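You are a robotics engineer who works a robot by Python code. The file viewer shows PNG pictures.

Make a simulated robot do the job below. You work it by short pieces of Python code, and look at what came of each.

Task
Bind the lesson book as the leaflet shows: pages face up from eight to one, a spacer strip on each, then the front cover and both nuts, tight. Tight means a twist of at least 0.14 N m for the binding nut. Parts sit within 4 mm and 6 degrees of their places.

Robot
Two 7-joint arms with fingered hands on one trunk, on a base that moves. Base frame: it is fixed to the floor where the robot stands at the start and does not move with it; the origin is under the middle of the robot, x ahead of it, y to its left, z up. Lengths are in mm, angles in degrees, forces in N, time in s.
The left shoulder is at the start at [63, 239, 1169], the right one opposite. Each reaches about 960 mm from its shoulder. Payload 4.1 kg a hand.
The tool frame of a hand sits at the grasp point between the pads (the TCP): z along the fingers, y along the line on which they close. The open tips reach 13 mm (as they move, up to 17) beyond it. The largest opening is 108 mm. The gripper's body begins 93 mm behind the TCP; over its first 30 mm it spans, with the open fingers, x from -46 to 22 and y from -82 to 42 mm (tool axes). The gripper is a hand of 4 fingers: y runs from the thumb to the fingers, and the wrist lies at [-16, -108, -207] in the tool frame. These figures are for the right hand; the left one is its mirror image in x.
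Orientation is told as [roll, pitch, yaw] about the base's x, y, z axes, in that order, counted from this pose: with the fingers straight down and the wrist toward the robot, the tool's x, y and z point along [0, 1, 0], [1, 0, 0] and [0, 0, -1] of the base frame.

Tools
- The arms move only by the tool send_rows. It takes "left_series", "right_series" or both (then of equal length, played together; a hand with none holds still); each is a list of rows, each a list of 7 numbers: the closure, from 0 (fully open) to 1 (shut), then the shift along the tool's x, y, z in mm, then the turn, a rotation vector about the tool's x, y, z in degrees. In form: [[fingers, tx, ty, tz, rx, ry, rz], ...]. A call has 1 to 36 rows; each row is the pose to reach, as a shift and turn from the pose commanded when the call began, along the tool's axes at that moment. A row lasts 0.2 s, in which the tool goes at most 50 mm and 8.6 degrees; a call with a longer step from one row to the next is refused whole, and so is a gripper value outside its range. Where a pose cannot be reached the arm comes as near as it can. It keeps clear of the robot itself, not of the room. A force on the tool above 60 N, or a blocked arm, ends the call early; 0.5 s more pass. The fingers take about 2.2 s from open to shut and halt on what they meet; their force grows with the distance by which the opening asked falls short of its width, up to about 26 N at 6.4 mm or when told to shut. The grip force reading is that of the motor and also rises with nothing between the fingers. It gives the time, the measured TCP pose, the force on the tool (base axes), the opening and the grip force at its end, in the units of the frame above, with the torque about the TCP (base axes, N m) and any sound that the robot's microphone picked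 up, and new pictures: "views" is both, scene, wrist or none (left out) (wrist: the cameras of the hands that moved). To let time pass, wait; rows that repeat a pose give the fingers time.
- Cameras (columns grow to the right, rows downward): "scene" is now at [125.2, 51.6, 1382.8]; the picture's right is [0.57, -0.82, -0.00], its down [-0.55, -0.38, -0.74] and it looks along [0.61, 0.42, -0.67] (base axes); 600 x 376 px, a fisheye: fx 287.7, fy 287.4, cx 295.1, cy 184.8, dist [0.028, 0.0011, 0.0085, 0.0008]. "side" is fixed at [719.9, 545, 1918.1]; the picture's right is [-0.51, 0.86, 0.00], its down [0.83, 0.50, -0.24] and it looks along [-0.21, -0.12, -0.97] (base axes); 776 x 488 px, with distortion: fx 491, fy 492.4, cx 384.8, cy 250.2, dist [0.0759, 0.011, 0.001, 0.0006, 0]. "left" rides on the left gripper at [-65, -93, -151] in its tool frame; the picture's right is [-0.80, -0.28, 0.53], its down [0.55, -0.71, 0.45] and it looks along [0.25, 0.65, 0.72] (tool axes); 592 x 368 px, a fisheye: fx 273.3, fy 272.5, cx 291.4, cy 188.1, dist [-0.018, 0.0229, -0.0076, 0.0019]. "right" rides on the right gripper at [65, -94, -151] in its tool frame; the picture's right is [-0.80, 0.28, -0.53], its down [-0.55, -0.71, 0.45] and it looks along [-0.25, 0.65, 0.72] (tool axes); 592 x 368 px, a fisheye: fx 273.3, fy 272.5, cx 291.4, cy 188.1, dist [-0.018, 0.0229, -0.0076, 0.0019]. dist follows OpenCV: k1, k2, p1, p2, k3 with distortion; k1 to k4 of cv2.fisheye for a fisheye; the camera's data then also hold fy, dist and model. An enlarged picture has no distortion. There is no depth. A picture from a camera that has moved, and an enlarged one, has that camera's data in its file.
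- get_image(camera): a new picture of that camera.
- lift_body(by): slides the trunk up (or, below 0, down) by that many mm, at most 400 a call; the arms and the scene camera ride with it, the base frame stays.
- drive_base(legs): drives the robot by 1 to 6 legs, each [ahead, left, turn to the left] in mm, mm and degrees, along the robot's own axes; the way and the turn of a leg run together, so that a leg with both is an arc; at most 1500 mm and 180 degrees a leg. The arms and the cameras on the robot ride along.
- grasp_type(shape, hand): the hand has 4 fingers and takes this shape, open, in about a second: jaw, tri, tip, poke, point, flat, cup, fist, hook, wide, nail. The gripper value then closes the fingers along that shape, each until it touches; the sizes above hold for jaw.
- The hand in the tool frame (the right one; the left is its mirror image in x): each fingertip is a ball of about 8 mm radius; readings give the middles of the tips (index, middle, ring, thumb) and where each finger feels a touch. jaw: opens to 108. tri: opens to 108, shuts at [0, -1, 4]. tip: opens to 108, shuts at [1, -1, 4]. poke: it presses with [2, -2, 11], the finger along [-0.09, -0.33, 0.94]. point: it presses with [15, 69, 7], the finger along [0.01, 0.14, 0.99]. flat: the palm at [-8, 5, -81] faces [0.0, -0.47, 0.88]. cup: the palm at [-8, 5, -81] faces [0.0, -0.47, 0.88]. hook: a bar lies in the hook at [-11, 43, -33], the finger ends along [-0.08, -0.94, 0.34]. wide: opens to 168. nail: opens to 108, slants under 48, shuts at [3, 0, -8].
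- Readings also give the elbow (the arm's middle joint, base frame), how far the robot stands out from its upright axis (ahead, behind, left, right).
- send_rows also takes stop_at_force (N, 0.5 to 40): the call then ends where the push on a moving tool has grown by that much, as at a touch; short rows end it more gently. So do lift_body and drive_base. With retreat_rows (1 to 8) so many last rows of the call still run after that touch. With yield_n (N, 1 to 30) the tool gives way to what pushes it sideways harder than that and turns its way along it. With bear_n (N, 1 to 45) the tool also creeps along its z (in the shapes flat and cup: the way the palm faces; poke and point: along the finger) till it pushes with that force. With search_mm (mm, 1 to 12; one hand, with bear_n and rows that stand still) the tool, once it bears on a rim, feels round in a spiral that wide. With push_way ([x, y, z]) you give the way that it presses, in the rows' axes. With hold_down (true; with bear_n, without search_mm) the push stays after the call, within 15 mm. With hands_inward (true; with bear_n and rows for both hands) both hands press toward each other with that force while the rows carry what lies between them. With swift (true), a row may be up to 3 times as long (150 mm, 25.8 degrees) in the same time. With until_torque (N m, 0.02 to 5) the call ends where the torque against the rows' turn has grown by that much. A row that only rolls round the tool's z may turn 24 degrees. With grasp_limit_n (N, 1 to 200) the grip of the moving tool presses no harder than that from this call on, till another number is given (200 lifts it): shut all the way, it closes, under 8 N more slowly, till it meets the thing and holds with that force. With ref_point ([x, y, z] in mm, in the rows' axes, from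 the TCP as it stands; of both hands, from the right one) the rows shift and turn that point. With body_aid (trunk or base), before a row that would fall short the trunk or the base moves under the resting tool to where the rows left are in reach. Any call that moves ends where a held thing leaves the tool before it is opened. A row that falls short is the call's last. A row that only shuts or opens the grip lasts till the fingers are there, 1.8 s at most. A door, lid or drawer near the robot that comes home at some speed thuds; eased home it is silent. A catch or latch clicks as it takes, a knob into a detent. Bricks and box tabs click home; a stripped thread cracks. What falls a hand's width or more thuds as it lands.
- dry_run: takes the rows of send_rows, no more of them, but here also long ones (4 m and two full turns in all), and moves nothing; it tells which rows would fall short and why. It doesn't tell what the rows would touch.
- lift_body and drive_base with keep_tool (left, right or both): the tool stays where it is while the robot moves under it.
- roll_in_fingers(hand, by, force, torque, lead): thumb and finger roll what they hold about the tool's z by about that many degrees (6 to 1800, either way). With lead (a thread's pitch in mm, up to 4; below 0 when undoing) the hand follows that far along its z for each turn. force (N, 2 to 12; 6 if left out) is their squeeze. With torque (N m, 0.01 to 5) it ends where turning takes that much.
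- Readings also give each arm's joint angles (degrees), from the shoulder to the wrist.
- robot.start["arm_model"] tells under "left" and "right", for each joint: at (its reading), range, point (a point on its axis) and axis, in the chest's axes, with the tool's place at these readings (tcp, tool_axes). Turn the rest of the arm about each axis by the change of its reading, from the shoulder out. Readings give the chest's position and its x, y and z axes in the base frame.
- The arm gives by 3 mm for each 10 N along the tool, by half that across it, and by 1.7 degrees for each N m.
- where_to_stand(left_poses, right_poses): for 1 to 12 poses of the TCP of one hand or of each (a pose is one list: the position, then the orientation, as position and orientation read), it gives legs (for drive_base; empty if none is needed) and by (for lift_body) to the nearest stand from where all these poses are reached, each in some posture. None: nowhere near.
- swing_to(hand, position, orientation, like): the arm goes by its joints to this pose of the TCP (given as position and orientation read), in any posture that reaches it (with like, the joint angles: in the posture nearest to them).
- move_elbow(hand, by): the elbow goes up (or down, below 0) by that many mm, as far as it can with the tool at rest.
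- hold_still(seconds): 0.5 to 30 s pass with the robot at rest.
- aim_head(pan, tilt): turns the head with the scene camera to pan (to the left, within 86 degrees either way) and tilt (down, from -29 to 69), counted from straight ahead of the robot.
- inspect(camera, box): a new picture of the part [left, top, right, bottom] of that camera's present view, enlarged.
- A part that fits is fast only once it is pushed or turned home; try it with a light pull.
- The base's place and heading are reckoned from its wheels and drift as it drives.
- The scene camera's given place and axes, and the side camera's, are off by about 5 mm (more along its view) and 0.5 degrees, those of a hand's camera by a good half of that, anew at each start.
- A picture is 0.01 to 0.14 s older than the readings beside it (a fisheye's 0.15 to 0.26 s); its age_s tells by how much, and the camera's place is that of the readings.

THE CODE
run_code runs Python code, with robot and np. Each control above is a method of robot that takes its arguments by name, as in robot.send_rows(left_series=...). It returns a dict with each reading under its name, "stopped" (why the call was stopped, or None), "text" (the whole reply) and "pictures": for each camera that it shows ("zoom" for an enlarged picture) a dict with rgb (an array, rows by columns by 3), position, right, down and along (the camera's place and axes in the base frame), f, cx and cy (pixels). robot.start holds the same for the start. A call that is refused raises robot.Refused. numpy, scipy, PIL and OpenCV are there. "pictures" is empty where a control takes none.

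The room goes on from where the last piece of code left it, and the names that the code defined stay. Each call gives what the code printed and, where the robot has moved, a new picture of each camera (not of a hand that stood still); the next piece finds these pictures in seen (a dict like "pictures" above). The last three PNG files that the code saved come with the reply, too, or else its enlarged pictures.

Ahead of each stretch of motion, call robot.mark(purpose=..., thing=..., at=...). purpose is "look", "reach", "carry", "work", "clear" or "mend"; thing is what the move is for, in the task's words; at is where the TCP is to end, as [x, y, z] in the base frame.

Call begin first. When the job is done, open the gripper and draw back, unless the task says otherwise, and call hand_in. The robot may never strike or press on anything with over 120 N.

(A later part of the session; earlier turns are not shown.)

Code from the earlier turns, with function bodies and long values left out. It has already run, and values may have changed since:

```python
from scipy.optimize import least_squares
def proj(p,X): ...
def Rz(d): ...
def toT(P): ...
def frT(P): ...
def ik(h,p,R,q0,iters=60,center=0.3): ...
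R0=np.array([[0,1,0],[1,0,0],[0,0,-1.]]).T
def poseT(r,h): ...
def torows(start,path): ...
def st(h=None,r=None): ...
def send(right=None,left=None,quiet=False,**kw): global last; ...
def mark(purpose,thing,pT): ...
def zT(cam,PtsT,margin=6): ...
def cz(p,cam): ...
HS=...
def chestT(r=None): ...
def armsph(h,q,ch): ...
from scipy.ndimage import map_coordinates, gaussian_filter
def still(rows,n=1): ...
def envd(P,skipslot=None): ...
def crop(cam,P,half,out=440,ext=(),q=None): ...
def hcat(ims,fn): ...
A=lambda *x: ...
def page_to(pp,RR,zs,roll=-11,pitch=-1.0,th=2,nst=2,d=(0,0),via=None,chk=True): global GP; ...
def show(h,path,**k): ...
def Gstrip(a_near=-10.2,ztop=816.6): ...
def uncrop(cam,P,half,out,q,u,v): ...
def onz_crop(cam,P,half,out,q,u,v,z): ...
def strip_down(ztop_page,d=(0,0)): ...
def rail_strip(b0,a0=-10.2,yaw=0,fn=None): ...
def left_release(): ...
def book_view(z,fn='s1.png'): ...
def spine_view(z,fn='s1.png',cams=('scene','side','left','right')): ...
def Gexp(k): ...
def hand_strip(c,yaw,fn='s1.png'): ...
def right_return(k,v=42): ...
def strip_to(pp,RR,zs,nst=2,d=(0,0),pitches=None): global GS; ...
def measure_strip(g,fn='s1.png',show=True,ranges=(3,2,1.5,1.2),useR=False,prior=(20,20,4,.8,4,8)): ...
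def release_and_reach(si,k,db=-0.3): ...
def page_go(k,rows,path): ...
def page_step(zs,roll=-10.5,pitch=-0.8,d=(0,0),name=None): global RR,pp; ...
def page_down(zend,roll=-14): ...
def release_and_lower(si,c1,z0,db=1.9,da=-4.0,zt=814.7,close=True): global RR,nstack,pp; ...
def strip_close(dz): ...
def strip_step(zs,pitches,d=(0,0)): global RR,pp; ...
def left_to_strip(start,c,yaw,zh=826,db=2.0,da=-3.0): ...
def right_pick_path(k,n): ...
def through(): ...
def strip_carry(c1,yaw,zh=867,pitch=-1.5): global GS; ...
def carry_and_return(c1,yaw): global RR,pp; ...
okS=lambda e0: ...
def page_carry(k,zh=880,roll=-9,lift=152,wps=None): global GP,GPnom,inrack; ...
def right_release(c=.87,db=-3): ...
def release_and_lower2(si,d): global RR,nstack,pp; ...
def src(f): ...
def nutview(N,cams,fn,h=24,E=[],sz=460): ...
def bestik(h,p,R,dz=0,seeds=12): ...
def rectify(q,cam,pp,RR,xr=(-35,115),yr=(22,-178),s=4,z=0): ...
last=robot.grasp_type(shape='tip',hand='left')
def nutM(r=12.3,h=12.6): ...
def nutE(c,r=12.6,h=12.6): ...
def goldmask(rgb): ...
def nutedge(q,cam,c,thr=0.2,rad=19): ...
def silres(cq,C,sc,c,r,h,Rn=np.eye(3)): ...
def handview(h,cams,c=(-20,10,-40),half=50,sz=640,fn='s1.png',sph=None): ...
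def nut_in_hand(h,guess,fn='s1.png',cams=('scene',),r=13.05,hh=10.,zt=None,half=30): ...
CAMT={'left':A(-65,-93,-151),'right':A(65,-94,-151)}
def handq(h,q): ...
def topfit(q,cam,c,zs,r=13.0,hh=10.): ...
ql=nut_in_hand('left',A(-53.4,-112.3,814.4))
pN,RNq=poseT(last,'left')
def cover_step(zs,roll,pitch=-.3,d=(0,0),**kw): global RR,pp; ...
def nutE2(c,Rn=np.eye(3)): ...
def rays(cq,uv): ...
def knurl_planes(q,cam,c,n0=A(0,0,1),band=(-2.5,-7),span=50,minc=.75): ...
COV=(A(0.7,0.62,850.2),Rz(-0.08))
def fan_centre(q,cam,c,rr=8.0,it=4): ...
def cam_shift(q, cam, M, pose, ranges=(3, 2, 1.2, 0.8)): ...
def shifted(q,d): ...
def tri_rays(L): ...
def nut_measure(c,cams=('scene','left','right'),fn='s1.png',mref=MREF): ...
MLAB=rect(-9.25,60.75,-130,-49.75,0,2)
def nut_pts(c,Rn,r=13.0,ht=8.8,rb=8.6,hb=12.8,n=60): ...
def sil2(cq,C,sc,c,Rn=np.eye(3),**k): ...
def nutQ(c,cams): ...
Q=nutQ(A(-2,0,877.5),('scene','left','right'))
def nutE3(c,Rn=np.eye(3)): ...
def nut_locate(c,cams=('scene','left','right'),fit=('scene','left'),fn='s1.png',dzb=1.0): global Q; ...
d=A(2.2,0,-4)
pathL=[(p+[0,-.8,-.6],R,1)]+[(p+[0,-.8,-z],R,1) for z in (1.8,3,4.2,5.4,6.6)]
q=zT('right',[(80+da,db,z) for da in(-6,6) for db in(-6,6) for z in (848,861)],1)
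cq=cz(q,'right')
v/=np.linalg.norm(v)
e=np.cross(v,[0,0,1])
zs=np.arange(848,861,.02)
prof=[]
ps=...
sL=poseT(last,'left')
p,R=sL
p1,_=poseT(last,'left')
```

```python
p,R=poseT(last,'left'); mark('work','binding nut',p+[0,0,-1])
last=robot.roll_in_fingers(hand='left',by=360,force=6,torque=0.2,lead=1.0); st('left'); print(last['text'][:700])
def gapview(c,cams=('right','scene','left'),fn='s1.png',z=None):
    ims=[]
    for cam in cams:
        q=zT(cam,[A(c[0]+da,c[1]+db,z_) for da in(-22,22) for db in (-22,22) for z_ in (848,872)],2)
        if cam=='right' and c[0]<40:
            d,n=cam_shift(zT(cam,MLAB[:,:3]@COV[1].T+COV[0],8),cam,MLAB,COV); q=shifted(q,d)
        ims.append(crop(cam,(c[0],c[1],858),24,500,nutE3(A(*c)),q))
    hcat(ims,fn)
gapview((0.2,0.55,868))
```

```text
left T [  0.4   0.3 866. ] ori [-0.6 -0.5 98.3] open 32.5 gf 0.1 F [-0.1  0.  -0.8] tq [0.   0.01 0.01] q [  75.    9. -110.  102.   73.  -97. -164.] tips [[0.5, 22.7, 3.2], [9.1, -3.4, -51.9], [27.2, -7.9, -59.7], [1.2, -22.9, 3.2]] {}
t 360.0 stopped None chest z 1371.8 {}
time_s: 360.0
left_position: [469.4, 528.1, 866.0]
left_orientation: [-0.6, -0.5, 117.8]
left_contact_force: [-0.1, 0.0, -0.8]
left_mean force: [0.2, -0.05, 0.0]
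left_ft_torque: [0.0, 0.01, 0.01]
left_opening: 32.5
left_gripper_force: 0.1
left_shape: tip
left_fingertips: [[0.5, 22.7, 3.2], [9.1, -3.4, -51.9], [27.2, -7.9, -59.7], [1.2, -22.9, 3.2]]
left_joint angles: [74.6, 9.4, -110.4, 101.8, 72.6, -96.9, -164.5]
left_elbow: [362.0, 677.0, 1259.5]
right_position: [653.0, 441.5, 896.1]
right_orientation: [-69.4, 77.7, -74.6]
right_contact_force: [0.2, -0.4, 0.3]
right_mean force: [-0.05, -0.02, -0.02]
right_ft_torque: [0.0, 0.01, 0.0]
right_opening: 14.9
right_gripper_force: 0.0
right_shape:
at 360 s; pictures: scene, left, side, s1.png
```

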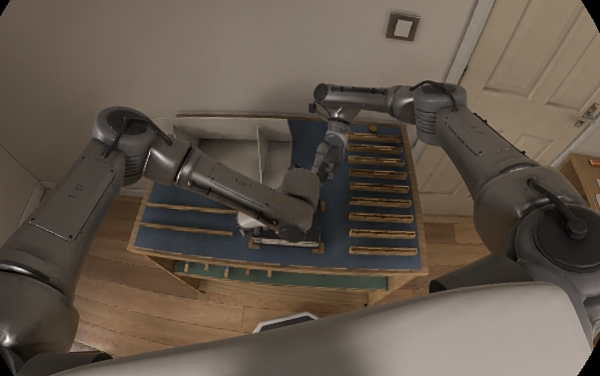

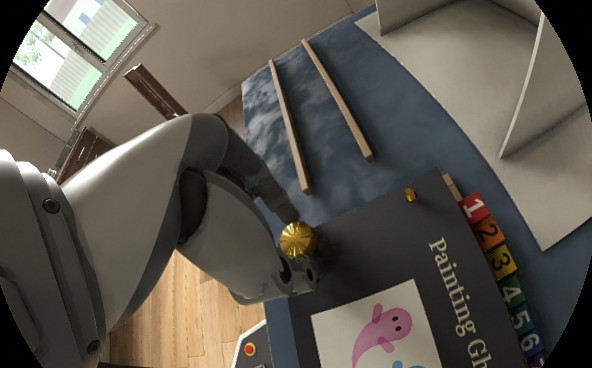

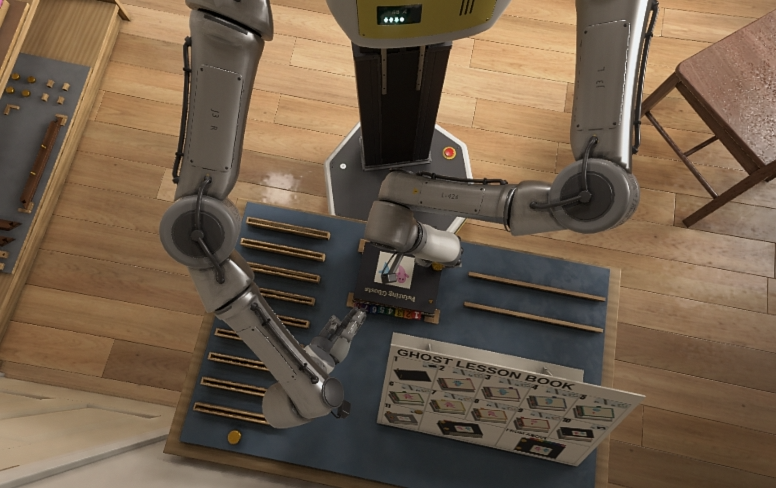

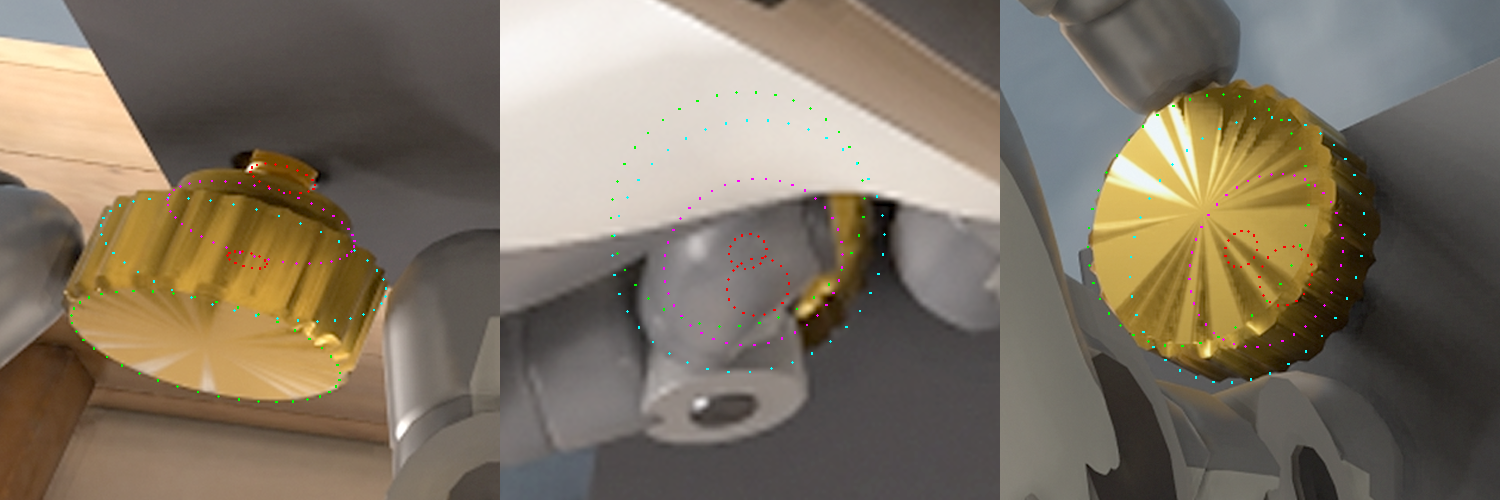

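```python
print(last['text'][700:]); print([k_ for k_ in last.keys()])
```

```text
tri
right_fingertips: [[9.2, 16.0, 4.7], [-8.2, 14.9, 3.7], [-26.6, -6.7, -60.3], [0.0, -16.6, 3.2]]
right_joint angles: [59.4, 34.4, -83.2, 52.4, 126.7, -88.1, 67.1]
right_elbow: [679.0, 206.9, 1228.7]
trunk travel left (down, up): [-878.0, 62.0]
robot x, y, heading: [122.7, 250.0, 38.2]
stands out: [741.0, 289.0, 308.0, 447.0]
chest position: [129.2, 250.2, 1371.8]
chest axes: [[0.7864, 0.6176, -0.0046], [-0.6177, 0.7865, 0.0012], [0.0044, 0.0019, 1.0]]
head pan, tilt: [-14.1, 58.1]
fingers rolled: 360.0
strokes: 3
['stopped', 'text', 'time_s', 'left_position', 'left_orientation', 'left_contact_force', 'left_mean force', 'left_ft_torque', 'left_opening', 'left_gripper_force', 'left_shape', 'left_fingertips', 'left_joint angles', 'left_elbow', 'right_position', 'right_orientation', 'right_contact_force', 'right_mean force', 'right_ft_torque', 'right_opening', 'right_gripper_force', 'right_shape', 'right_fingertips', 'right_joint angles', 'right_elbow', 'trunk travel left (down, up)', 'robot x, y, heading', 'stands out', 'chest position', 'chest axes', 'head pan, tilt', 'fingers rolled', 'strokes', 'pictures']
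at 360 s; pictures: none, as the robot has not moved
```

```python
p,R=poseT(last,'left')
pathS=[(p,Rz(y)@R0,1) for y in range(-262,30,15)]
show('left',pathS)
```

```text
0 [ 0  0 866] [ 78  9 -114 102  75 -92 -164] hand -1 ('posts', 1) held 99 
1 [ 0  0 866] [ 78  9 -111  97  84 -91 -157] hand -1 ('posts', 2) held 99 
2 [ 0  0 866] [ 77  9 -107  93  91 -90 -150] hand -1 ('posts', 2) held 99 
3 [ 0  0 866] [ 75  11 -104  89  97 -89 -142] hand -1 ('posts', 1) held 99 
4 [ 0  0 866] [ 73  13 -100  87 101 -88 -133] hand -1 ('posts', 1) held 99 
5 [ 0  0 866] [ 71  15 -96  86 104 -85 -124] hand -1 ('posts', 1) held 99 
6 [ 0  0 866] [ 68  19 -93  87 106 -81 -114] hand -1 ('posts', 1) held 99 
7 [ 0  0 866] [ 66  22 -90  89 106 -76 -104] hand 0 ('posts', 2) held 99 
8 [ 0  0 866] [ 63 26 -87 92 104 -69 -92] hand -1 ('posts', 2) held 99 
9 [ 0  0 866] [ 60 30 -85 96 101 -61 -79] hand -1 ('posts', 1) held 99 
10 [ 0  0 866] [ 57 34 -85 101 94 -53 -64] hand -1 ('posts', 1) held 99 
11 [ 0  0 866] [ 54 37 -85 106 83 -45 -45] hand -1 ('posts', 1) held 99 
12 [ 0  0 866] [ 49 39 -84 111 66 -41 -23] hand 0 ('posts', 1) held 99 
13 [ 0  0 866] [ 41 39 -79 114 48 -43 -3] hand -1 ('posts', 2) held 99 
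14 [ 0  0 866] [ 32 37 -74 115 32 -49 14] hand -1 ('posts', 2) held 99 
15 [ 0  0 866] [ 25 34 -69 116 18 -57 27] hand -1 ('posts', 2) held 99 
16 [ 0  0 866] [ 19 29 -66 116  6 -65 38] hand -1 ('posts', 2) held 99 
17 [ 0  0 866] [ 14 23 -63 115 -4 -73 48] hand -1 ('posts', 1) held 99 
18 [ 0  0 866] [ 10 17 -61 112 -14 -80 57] hand -1 ('posts', 2) held 99 
19 [ 0  0 866] [ 7 10 -59 108 -23 -87 65] hand -1 ('posts', 2) held 99
at 360 s; pictures: none, as the robot has not moved
```

```python
def sweep(h,p,yaws,q0=None,keys=('leaf','strut')):
    ch=chestT(); q=np.array(last[h+'_joint angles'] if q0 is None else q0,float); hs=HS.copy()
    if h=='left': hs[:,0]*=-1
    for y in yaws:
        R=Rz(y)@R0; q,err,mg=ik(h,ch[1].T@(p-ch[0]),ch[1].T@R,q,iters=25,center=.1)
        S=np.r_[np.c_[hs[:,:3]@R.T+p,hs[:,3]],armsph(h,q,ch)]; D=envd(S[:,:3])
        print(y,q.round().astype(int).tolist(),round(err,1),round(mg.min()),{k_:(int((D[k_]-S[:,3]).min()),int((D[k_]-S[:,3]).argmin())) for k_ in keys})
    return q
print('left near'); sweep('left',A(0,0,865),range(-262,50,20))
print('left far'); sweep('left',A(80,0,865),range(-162,50,20),q0=[66,22,-90,89,106,-76,-104])
print('right far'); sweep('right',A(80,0,865),range(0,200,20),q0=[17,7,-55,97,-19,-92,76]); sweep('right',A(80,0,865),range(0,-100,-20),q0=[17,7,-55,97,-19,-92,76])
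```

```text
left near
-262 [81, 7, -117, 102, 78, -87, -163] 0.0 9 {'leaf': (103, 19), 'strut': (109, 19)}
-242 [79, 8, -112, 96, 88, -88, -154] 0.0 18 {'leaf': (76, 19), 'strut': (67, 19)}
-222 [76, 10, -106, 90, 96, -89, -144] 0.0 26 {'leaf': (64, 19), 'strut': (30, 19)}
-202 [73, 13, -100, 87, 101, -88, -133] 0.0 27 {'leaf': (44, 22), 'strut': (21, 19)}
-182 [69, 16, -94, 86, 104, -85, -121] 0.0 30 {'leaf': (32, 22), 'strut': (26, 22)}
-162 [65, 21, -89, 88, 104, -79, -107] 0.0 36 {'leaf': (33, 22), 'strut': (22, 22)}
-142 [60, 26, -84, 92, 102, -72, -91] 0.0 43 {'leaf': (46, 22), 'strut': (40, 22)}
-122 [56, 31, -81, 98, 96, -62, -74] 0.0 46 {'leaf': (69, 22), 'strut': (71, 18)}
-102 [51, 35, -79, 105, 85, -52, -52] 0.0 39 {'leaf': (101, 22), 'strut': (94, 17)}
-82 [44, 38, -78, 111, 66, -46, -26] 0.0 33 {'leaf': (136, 22), 'strut': (111, 11)}
-62 [34, 37, -72, 114, 43, -49, -1] 0.0 30 {'leaf': (173, 22), 'strut': (104, 11)}
-42 [24, 33, -67, 116, 23, -56, 18] 0.0 28 {'leaf': (176, 15), 'strut': (104, 11)}
-22 [16, 27, -63, 116, 6, -66, 34] 0.0 28 {'leaf': (179, 15), 'strut': (109, 11)}
-2 [10, 19, -60, 113, -9, -75, 47] 0.0 31 {'leaf': (183, 15), 'strut': (115, 10)}
18 [5, 10, -57, 109, -22, -84, 58] 0.0 31 {'leaf': (186, 15), 'strut': (116, 9)}
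38 [2, 0, -53, 102, -33, -91, 69] 0.0 23 {'leaf': (190, 15), 'strut': (117, 9)}
left far
-162 [67, 11, -85, 64, 106, -87, -119] 0.0 28 {'leaf': (-44, 22), 'strut': (-21, 17)}
-142 [63, 17, -80, 70, 106, -79, -103] 0.0 36 {'leaf': (-31, 22), 'strut': (-18, 17)}
-122 [59, 22, -76, 78, 102, -69, -84] 0.0 45 {'leaf': (-7, 22), 'strut': (-1, 17)}
-102 [54, 27, -75, 87, 94, -58, -63] 0.0 50 {'leaf': (23, 22), 'strut': (19, 17)}
-82 [50, 31, -75, 96, 78, -47, -37] 0.0 48 {'leaf': (58, 22), 'strut': (32, 16)}
-62 [43, 32, -73, 101, 54, -45, -7] 0.0 43 {'leaf': (94, 22), 'strut': (27, 11)}
-42 [34, 29, -67, 104, 32, -52, 17] 0.0 40 {'leaf': (106, 15), 'strut': (24, 11)}
-22 [27, 24, -63, 104, 14, -62, 35] 0.0 40 {'leaf': (109, 15), 'strut': (29, 11)}
-2 [22, 17, -60, 103, -1, -72, 50] 0.0 40 {'leaf': (113, 15), 'strut': (35, 10)}
18 [18, 9, -57, 98, -13, -82, 64] 0.0 32 {'leaf': (117, 15), 'strut': (37, 9)}
38 [17, 1, -54, 92, -22, -91, 76] 0.0 24 {'leaf': (120, 15), 'strut': (37, 9)}
right far
0 [16, 6, -54, 96, -20, -91, 75] 0.0 24 {'leaf': (113, 15), 'strut': (38, 9)}
20 [17, 13, -56, 102, -11, -81, 62] 0.0 34 {'leaf': (110, 15), 'strut': (35, 10)}
40 [21, 21, -59, 106, 1, -71, 49] 0.0 38 {'leaf': (107, 15), 'strut': (30, 11)}
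60 [26, 29, -63, 107, 16, -60, 34] 0.0 37 {'leaf': (100, 17), 'strut': (24, 11)}
80 [35, 34, -69, 106, 34, -49, 16] 0.0 38 {'leaf': (66, 22), 'strut': (27, 11)}
100 [45, 37, -76, 103, 58, -42, -8] 0.0 41 {'leaf': (29, 22), 'strut': (33, 15)}
120 [54, 36, -80, 97, 83, -43, -39] 0.0 47 {'leaf': (-6, 22), 'strut': (23, 16)}
140 [56, 32, -77, 89, 97, -56, -66] 0.0 55 {'leaf': (-34, 22), 'strut': (3, 17)}
160 [58, 26, -76, 81, 102, -71, -86] 0.0 44 {'leaf': (-46, 22), 'strut': (-16, 17)}
180 [61, 21, -77, 74, 103, -82, -103] 0.0 33 {'leaf': (-47, 22), 'strut': (-21, 17)}
0 [16, 6, -54, 96, -20, -91, 75] 0.0 24 {'leaf': (113, 15), 'strut': (38, 9)}
-20 [14, -4, -47, 88, -30, -99, 85] 0.0 16 {'leaf': (117, 15), 'strut': (37, 9)}
-40 [15, -13, -40, 79, -37, -105, 97] 0.0 10 {'leaf': (120, 15), 'strut': (42, 9)}
-60 [19, -20, -31, 69, -41, -111, 111] 0.0 3 {'leaf': (94, 19), 'strut': (51, 9)}
-80 [25, -23, -21, 61, -39, -115, 128] 17.7 0 {'leaf': (57, 19), 'strut': (57, 15)}
at 360 s; pictures: none, as the robot has not moved
```

```python
p,R=poseT(last,'left'); mark('work','binding nut',p+[0,0,-.1])
last=robot.roll_in_fingers(hand='left',by=36,force=6,lead=1.0); st('left'); print(last['fingers rolled'],last['strokes'])
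gapview((0.2,0.55,867.2),cams=('right','left'))
```

```text
left T [  0.4   0.5 863.9] ori [ -0.5  -0.3 122.7] open 30.4 gf 0.1 F [0.8 1.  0.3] tq [-0.01 -0.02 -0.03] q [  80.    8. -111.   95.   91.  -88. -151.] tips [[0.3, 24.5, 4.5], [8.9, -4.1, -51.6], [27.2, -7.9, -59.7], [1.2, -22.9, 3.2]] {}
t 373.9 stopped None chest z 1371.2 {}
36.0 2
at 374 s; pictures: scene, left, side, s1.png
```

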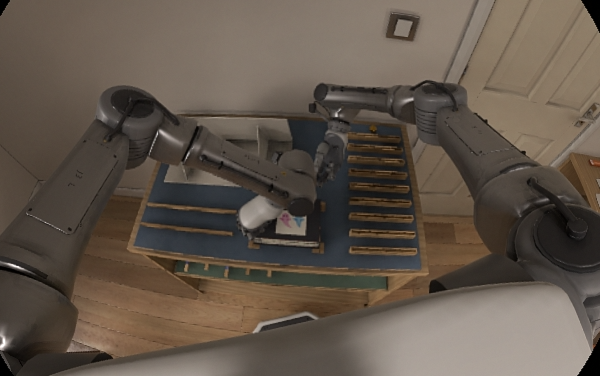

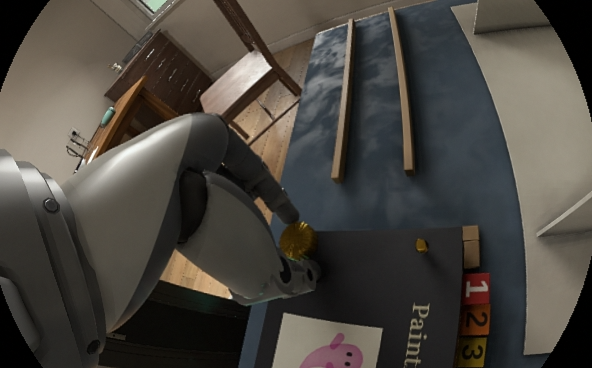

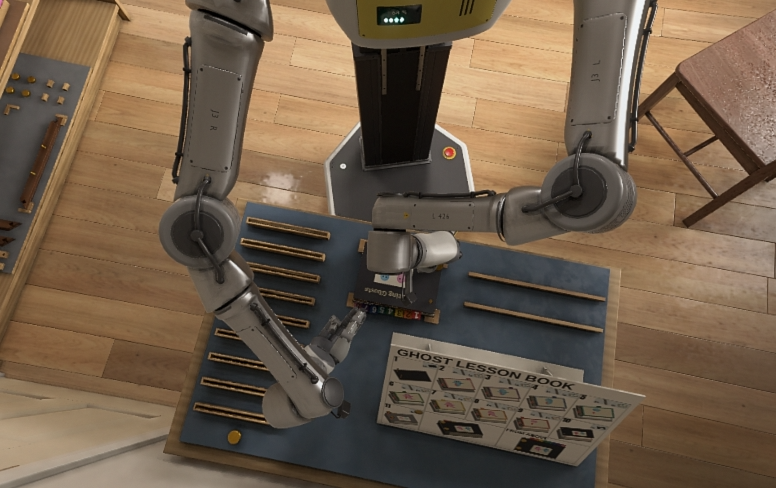

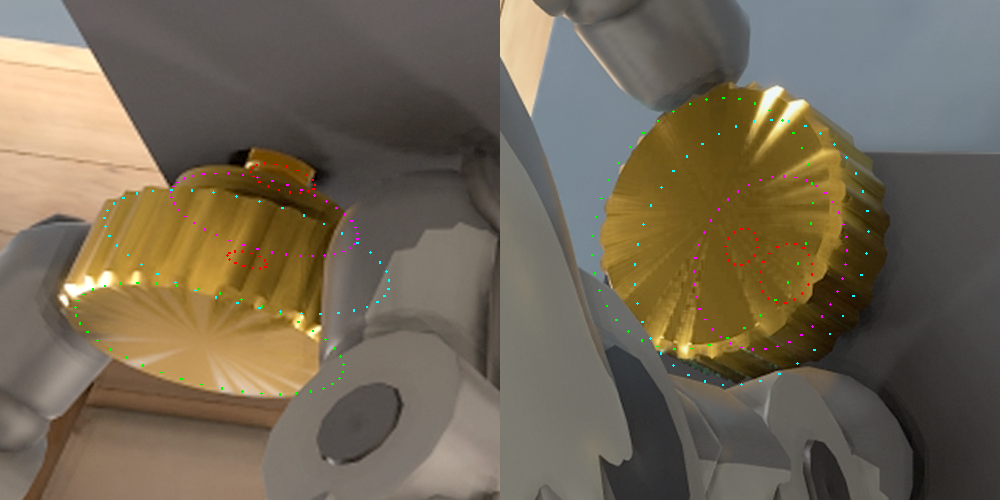

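```python
def ramp(tot,v):
    n=3
    while True:
        wt=np.ones(n); wt[0]=.45; wt[-1]=.4
        if n>=6: wt[1]=.85; wt[-2]=.8
        if abs(tot)/wt.sum()<=v: return np.cumsum(wt)/wt.sum()
        n+=1
CO=.675
p,R=poseT(last,'left'); y0=last['left_orientation'][2]-19.5-360; print(y0)
f=ramp(25-y0,20); rows=[[CO,0,0,-1.3*min(1,4*x+.4),0,0,-(25-y0)*x] for x in f]; rows=[[CO,0,0,-.8,0,0,0]]+rows+[rows[-1]]
print(len(rows)); print(robot.dry_run(left_series=rows)['text'][:300])
```

```text
-237.3
17
every row is in reach
left fingertips at the last pose, as now bent (base frame): [[486.0, 546.0, 861.0], [460.0, 532.0, 918.0], [444.0, 542.0, 926.0], [451.0, 513.0, 863.0]]
at 374 s; pictures: scene, side
```

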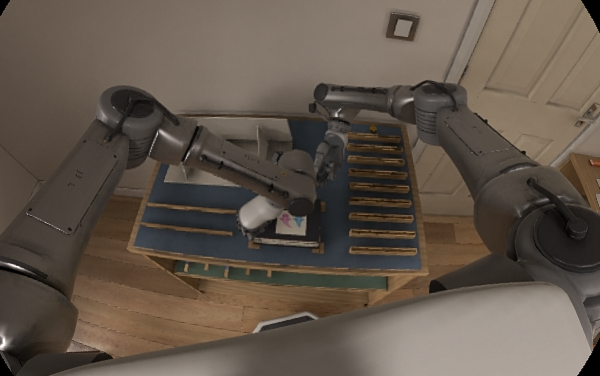

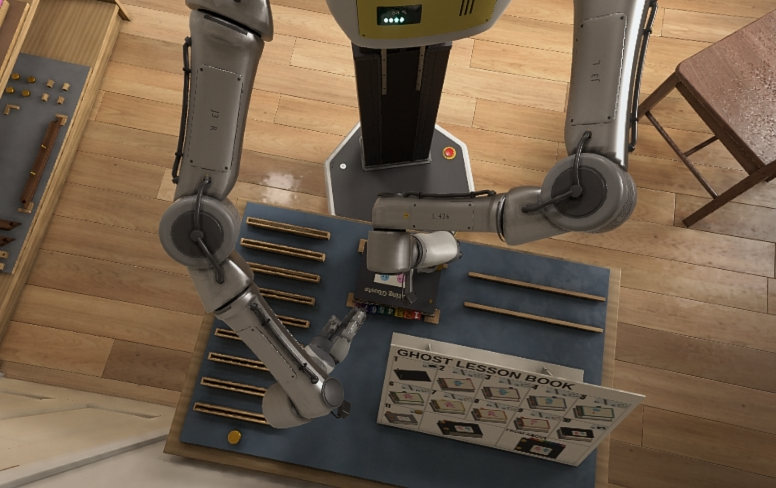

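```python
CO=.66
f=ramp(25-y0,19); rows=[[CO,0,0,-2,0,0,0]]+[[CO,0,0,-1.6-1.9*min(1,5*(1-x)),0,0,-(25-y0)*x] for x in f]; rows+=[rows[-1]]
mark('reach','binding nut',p+[0,0,1.6]); send(left=rows)
gapview((0.2,0.55,867.2),cams=('right','left'))
```

```text
left T [  0.6   1.6 865.3] ori [ 0.2 -0.4 25.1] open 36.1 gf 0.1 F [-1.  -0.1 -0.1] tq [0.   0.   0.01] q [ 13.  14. -66. 109. -19. -91.  75.] tips [[0.1, 26.1, 4.5], [8.6, -4.1, -51.0], [27.2, -7.9, -59.7], [2.0, -27.1, 2.2]] {}
t 377.9 stopped None chest z 1372.0 {}
at 378 s; pictures: scene, left, side, s1.png
```

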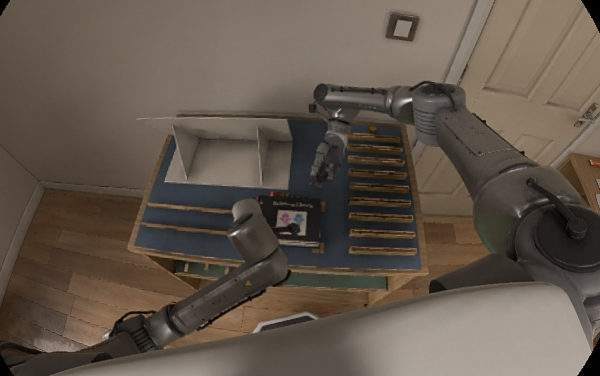

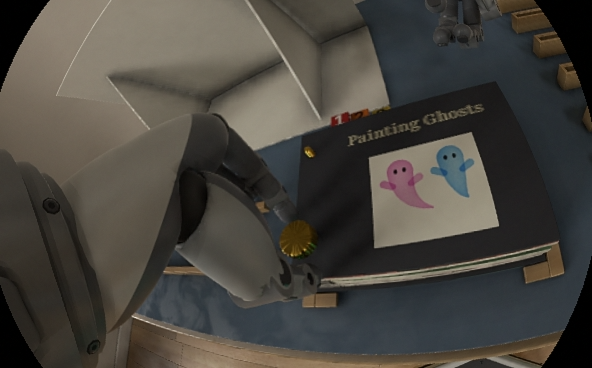

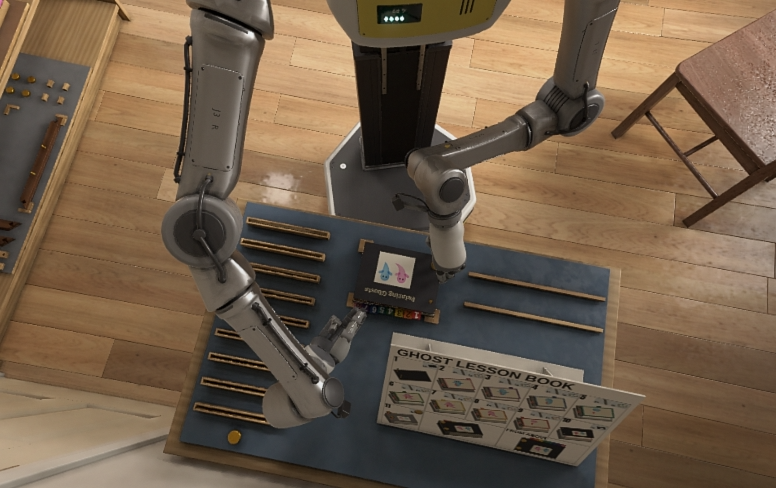

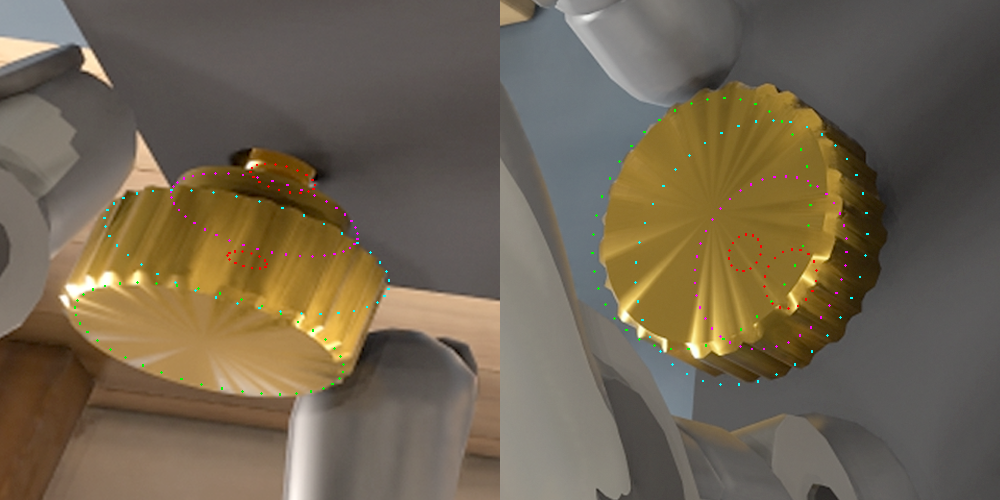

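```python
ANG=180
def turn_rows(ang=ANG,v=17,c=1,lead=1.0):
    return [[c,0,0,lead*ang/360*x,0,0,ang*x] for x in ramp(ang,v)]
p,R=poseT(last,'left'); mark('work','binding nut',p+[0,0,-.5])
send(left=[[1,0,0,0,0,0,0]]+turn_rows(),grasp_limit_n=8,until_torque=0.12)
gapview((0.2,0.55,866.7),cams=('right','left'))
```

```text
left T [ -0.1  -0.9 864.9] ori [  -0.3    0.3 -154.9] open 19.5 gf 3.7 F [-0.9 -0.4  0.3] tq [-0.03 -0.04  0.03] q [  71.   22.  -97.   89.  112.  -68. -103.] tips [[-0.7, 17.0, 6.2], [10.1, -3.5, -63.4], [27.9, -4.0, -70.9], [0.7, -20.5, 2.9]] {'left_touch': [[-0.1, 11.0, 4.9], None, None, [1.7, -13.1, 2.5]]}
t 382.0 stopped None chest z 1371.7 {}
at 382 s; pictures: scene, left, side, s1.png
```

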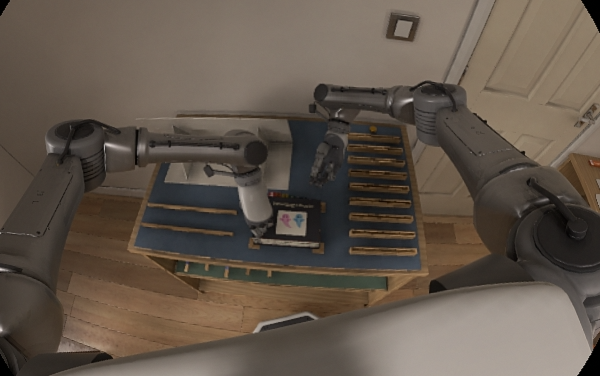

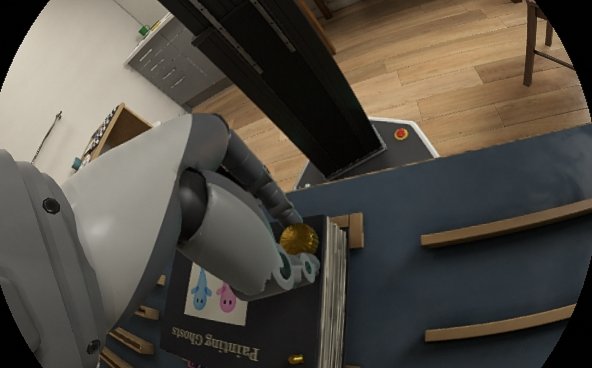

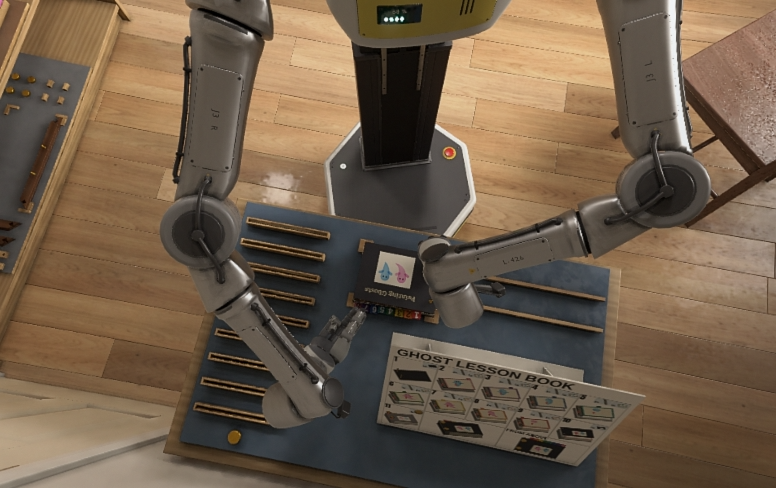

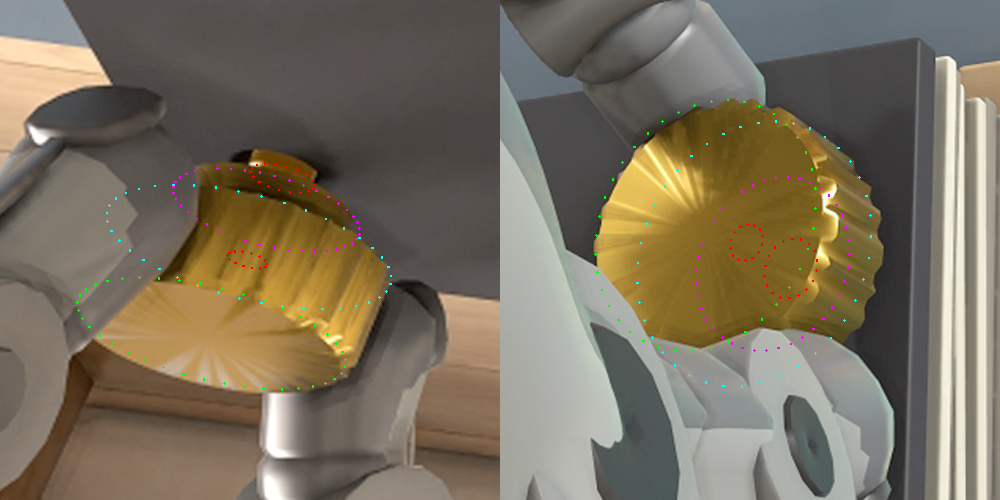

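```python
def back_rows(ang,dz=0.,v=19,c=CO,up=1.8):
    f=ramp(ang,v)
    return [[c,0,0,0,0,0,0]]+[[c,0,0,-dz*min(1,3*x)-up*min(1,6*x+.3,5*(1-x)),0,0,-ang*x] for x in f]
def cycle(h,back,ang=ANG,dz=.5,lim=8,tq=.12,v=17):
    p,R=poseT(last,h); mark('work','binding nut',p)
    send(**{h:back_rows(back,dz)},quiet=True)
    send(**{h:[[1,0,0,0,0,0,0]]+turn_rows(ang,v)},grasp_limit_n=lim,until_torque=tq,quiet=True)
    p,R=poseT(last,h); print('t',last['time_s'],p.round(1),'yaw',round((last[h+'_orientation'][2]-19.5+180)%360-180),'F',last[h+'_contact_force'],'tq',last[h+'_ft_torque'],'gf',last[h+'_gripper_force'],last.get(h+'_touch'),last['stopped'],last.get('sound'))
    return last['stopped']
for i in range(3):
    if cycle('left',180): break
gapview((0.2,0.55,865.2),cams=('right','left'))
```

```text
t 389.9 [  2.    0.6 864.9] yaw -155 F [-1.3, -0.2, 0.2] tq [-0.01, 0.0, 0.0] gf 7.8 [[-0.3, 13.0, 5.0], None, None, [0.5, -12.7, 2.6]] None None
t 398.2 [  1.6   0.8 866.7] yaw -155 F [-0.3, -1.5, -0.8] tq [-0.01, 0.01, 0.04] gf 8.1 [[-1.0, 12.8, 3.8], None, None, [0.6, -11.6, 2.9]] None None
t 406.2 [  2.1  -0.6 864.6] yaw -155 F [0.0, -2.8, -0.2] tq [-0.03, 0.0, 0.01] gf 8.3 [[-0.3, 12.3, 5.0], None, None, [0.9, -13.3, 2.8]] None None
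at 406 s; pictures: scene, side, s1.png
```

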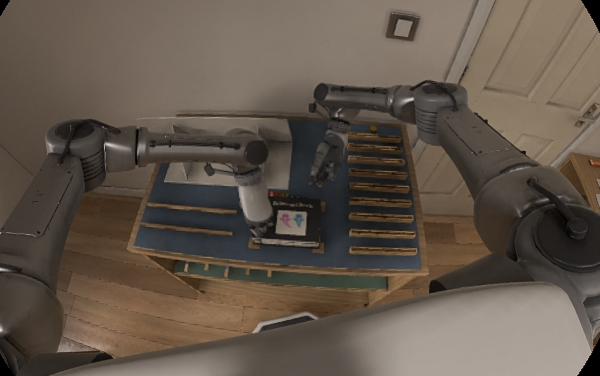

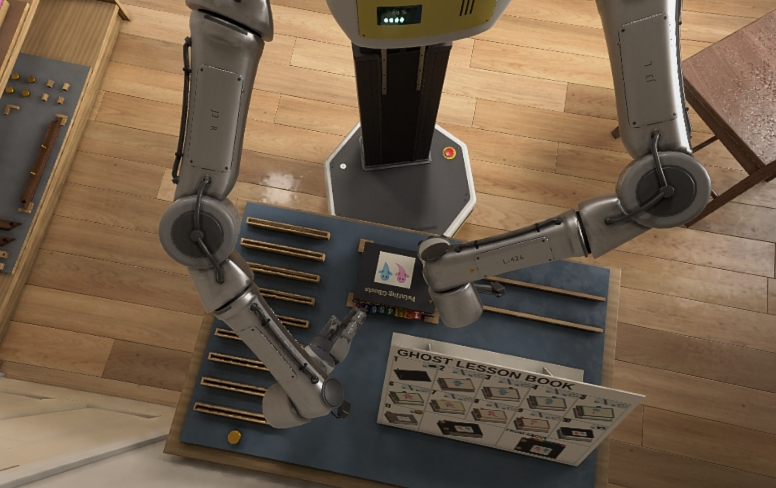

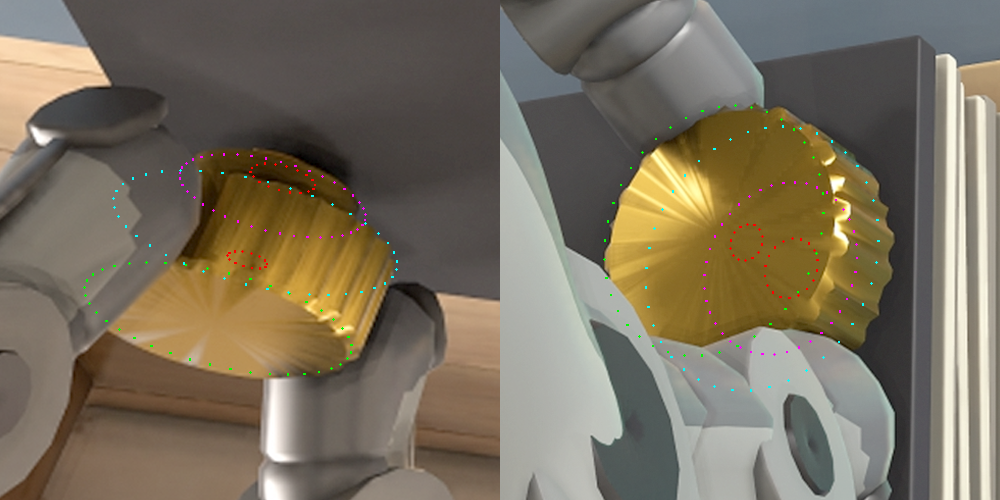

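```python
for i in range(3):
    if cycle('left',180,dz=.22): break
gapview((0.2,0.55,863.7),cams=('right','left'))
```

```text
t 414.4 [  0.6  -0.  864.7] yaw -155 F [-0.1, -1.9, 0.3] tq [-0.02, 0.0, 0.02] gf 8.3 [[-0.8, 12.3, 6.0], None, None, [0.6, -12.5, 3.9]] None None
t 422.5 [ -0.1   1.2 865.5] yaw -155 F [0.9, 2.0, -0.3] tq [0.03, 0.0, 0.05] gf 7.8 [[0.5, 11.9, 3.7], None, None, [0.2, -13.2, 3.5]] None None
t 432.4 [ -1.4   3.2 865.8] yaw -153 F [-1.4, 3.3, -0.5] tq [0.01, -0.02, 0.1] gf 8.2 [[0.8, 11.7, 4.4], None, None, [2.7, -12.7, 2.8]] stopped in row 14 (left hand): the torque grew by the amount asked; the commanded pose is now the measured one None
at 432 s; pictures: scene, left, side, s1.png
```

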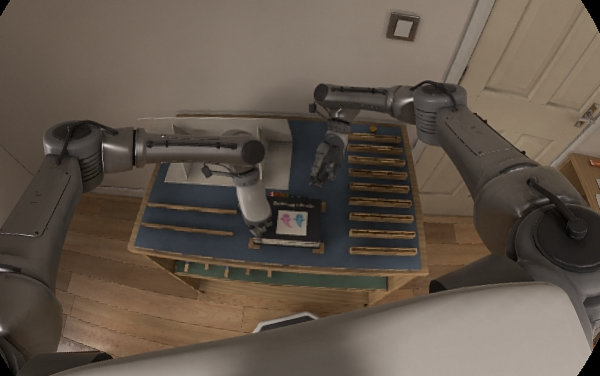

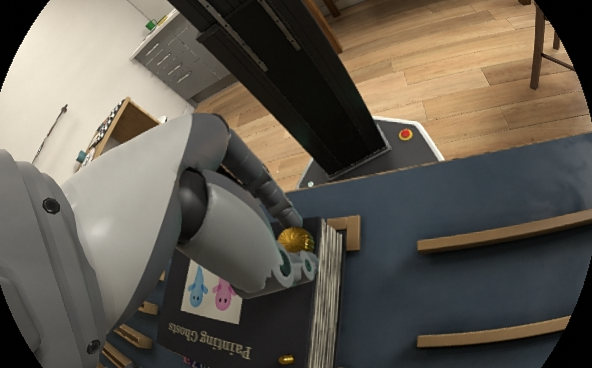

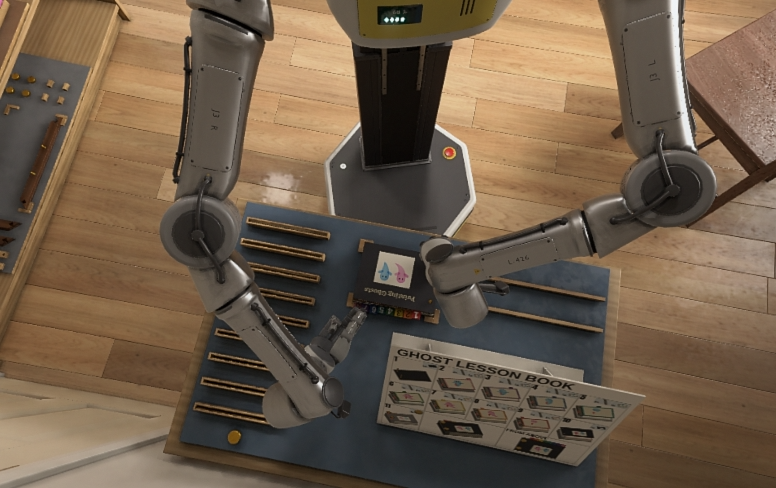

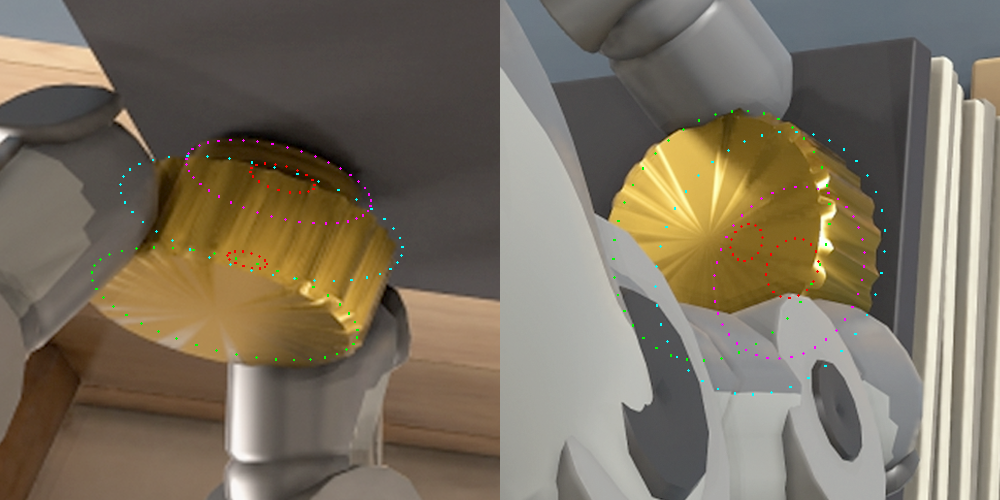

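```python
def nut_in_tool(h,ztop,c=None,q=None,pose=None,fn=None):
    p,R=pose or poseT(last,h); c=A(*(p[:2] if c is None else c),ztop)
    if q is None: q=zT(h,[c+A(da,db,dz) for da in(-19,19) for db in (-19,19) for dz in (-14,4)],2)
    q=dict(q); q['position']=frT(p+R@CAMT[h]); d=nutedge(q,h,c-[0,0,4],rad=19,thr=.25); out=[]
    s=least_squares(lambda x:sil2(*d,A(*x,ztop)),c[:2],loss='cauchy',f_scale=.3); x=A(*s.x,ztop); t=R.T@(x-p)
    print('nut',x.round(2),'in tool',t.round(2),'inl',(np.abs(s.fun)<.4).mean().round(2))
    if fn: crop(h,x-[0,0,4],28,520,nutE3(x)[:2]+[(np.array(last[h+'_fingertips'])[[0,3]]@R.T+p,(255,0,0))],q).save(fn)
    return t
print('at pick'); nut_in_tool('left',814.4,(-53.4,-112.3),ql,(pN,RNq))
t=nut_in_tool('left',863.8,(0.2,.55),fn='s1.png')
```

```text
at pick
nut [ -52.31 -112.28  814.4 ] in tool [-0.68  0.91  1.5 ] inl 0.6
nut [ -0.27  -0.71 863.8 ] in tool [4.03 0.8  1.99] inl 0.47
at 432 s; pictures: s1.png
```

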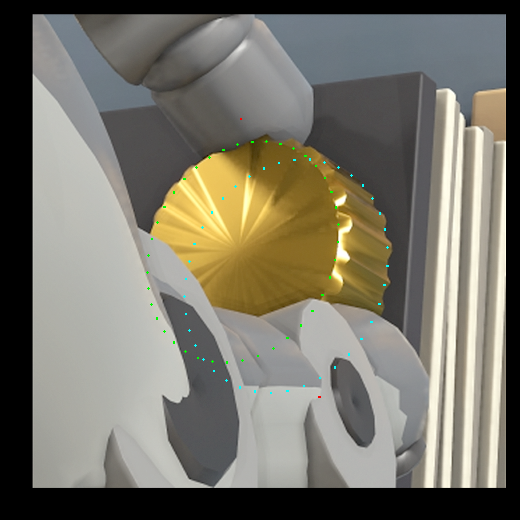

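```python
def back_rows(ang,d=(0,0,0),v=19,c=CO,up=1.8):
    f=ramp(ang,v)
    return [[c,0,0,0,0,0,0]]+[[c,d[0]*min(1,6*x+.5),d[1]*min(1,6*x+.5),d[2]*min(1,1.2*x)-up*min(1,6*x+.3,5*(1-x)),0,0,-ang*x] for x in f]
def report(h):
    p,R=poseT(last,h); print('t',last['time_s'],p.round(1),'ori',last[h+'_orientation'][:2],round((last[h+'_orientation'][2]-19.5+180)%360-180),'F',last[h+'_contact_force'],'tq',last[h+'_ft_torque'],'gf',last[h+'_gripper_force'],last.get(h+'_touch'),last['stopped'],[l for l in last['text'].split('\n') if 'sound' in l or 'heard' in l])
p,R=poseT(last,'left'); mark('work','binding nut',A(0.2,.55,864.6))
send(left=back_rows(175,(3.6,0,0.7)),quiet=True); report('left')
t=nut_in_tool('left',863.8,(0.2,.55),fn='s1.png')
```

```text
t 436.3 [  1.5  -0.5 863.5] ori [-0.3, 0.1] 22 F [-0.3, 0.5, -0.1] tq [-0.03, 0.02, 0.0] gf 0.1 None None []
nut [  2.    -1.15 863.8 ] in tool [-0.82  0.17 -0.3 ] inl 0.93
at 436 s; pictures: scene, left, side, s1.png
```

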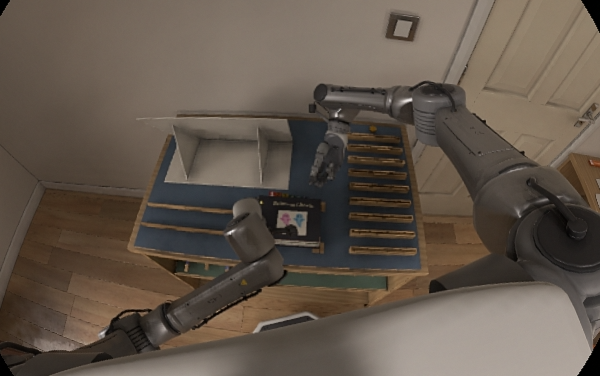

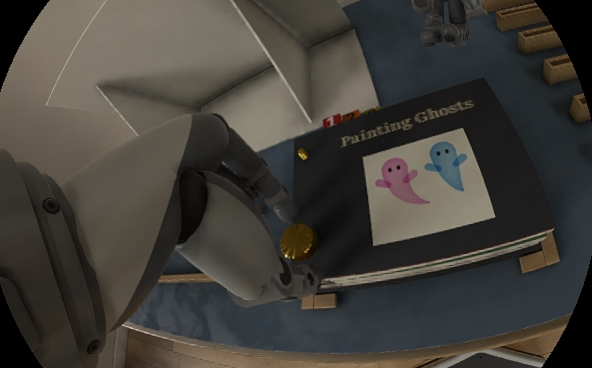

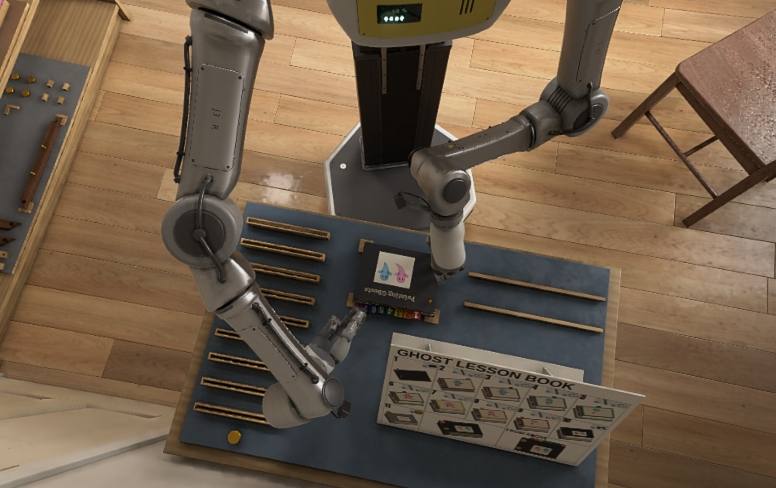

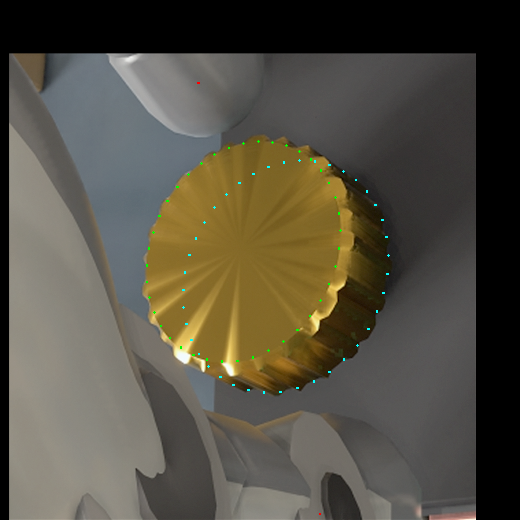

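```python
p,R=poseT(last,'left'); mark('work','binding nut',p)
send(left=[[1,0,0,0,0,0,0]]+turn_rows(175,12,lead=.5),grasp_limit_n=9,until_torque=0.12,quiet=True); report('left')
t=nut_in_tool('left',863.3,(0.2,.55))
gapview((0.2,0.55,863.3),cams=('right','left'))
```

```text
t 444.5 [  1.3  -0.7 863.6] ori [0.0, 0.0] -153 F [1.3, -3.4, 0.4] tq [-0.03, 0.0, 0.07] gf 8.9 [[-1.3, 11.5, 4.5], None, None, [0.1, -12.8, 2.8]] None []
nut [ -0.05   2.45 863.3 ] in tool [-3.43 -0.2   0.3 ] inl 0.65
at 445 s; pictures: scene, left, side, s1.png
```

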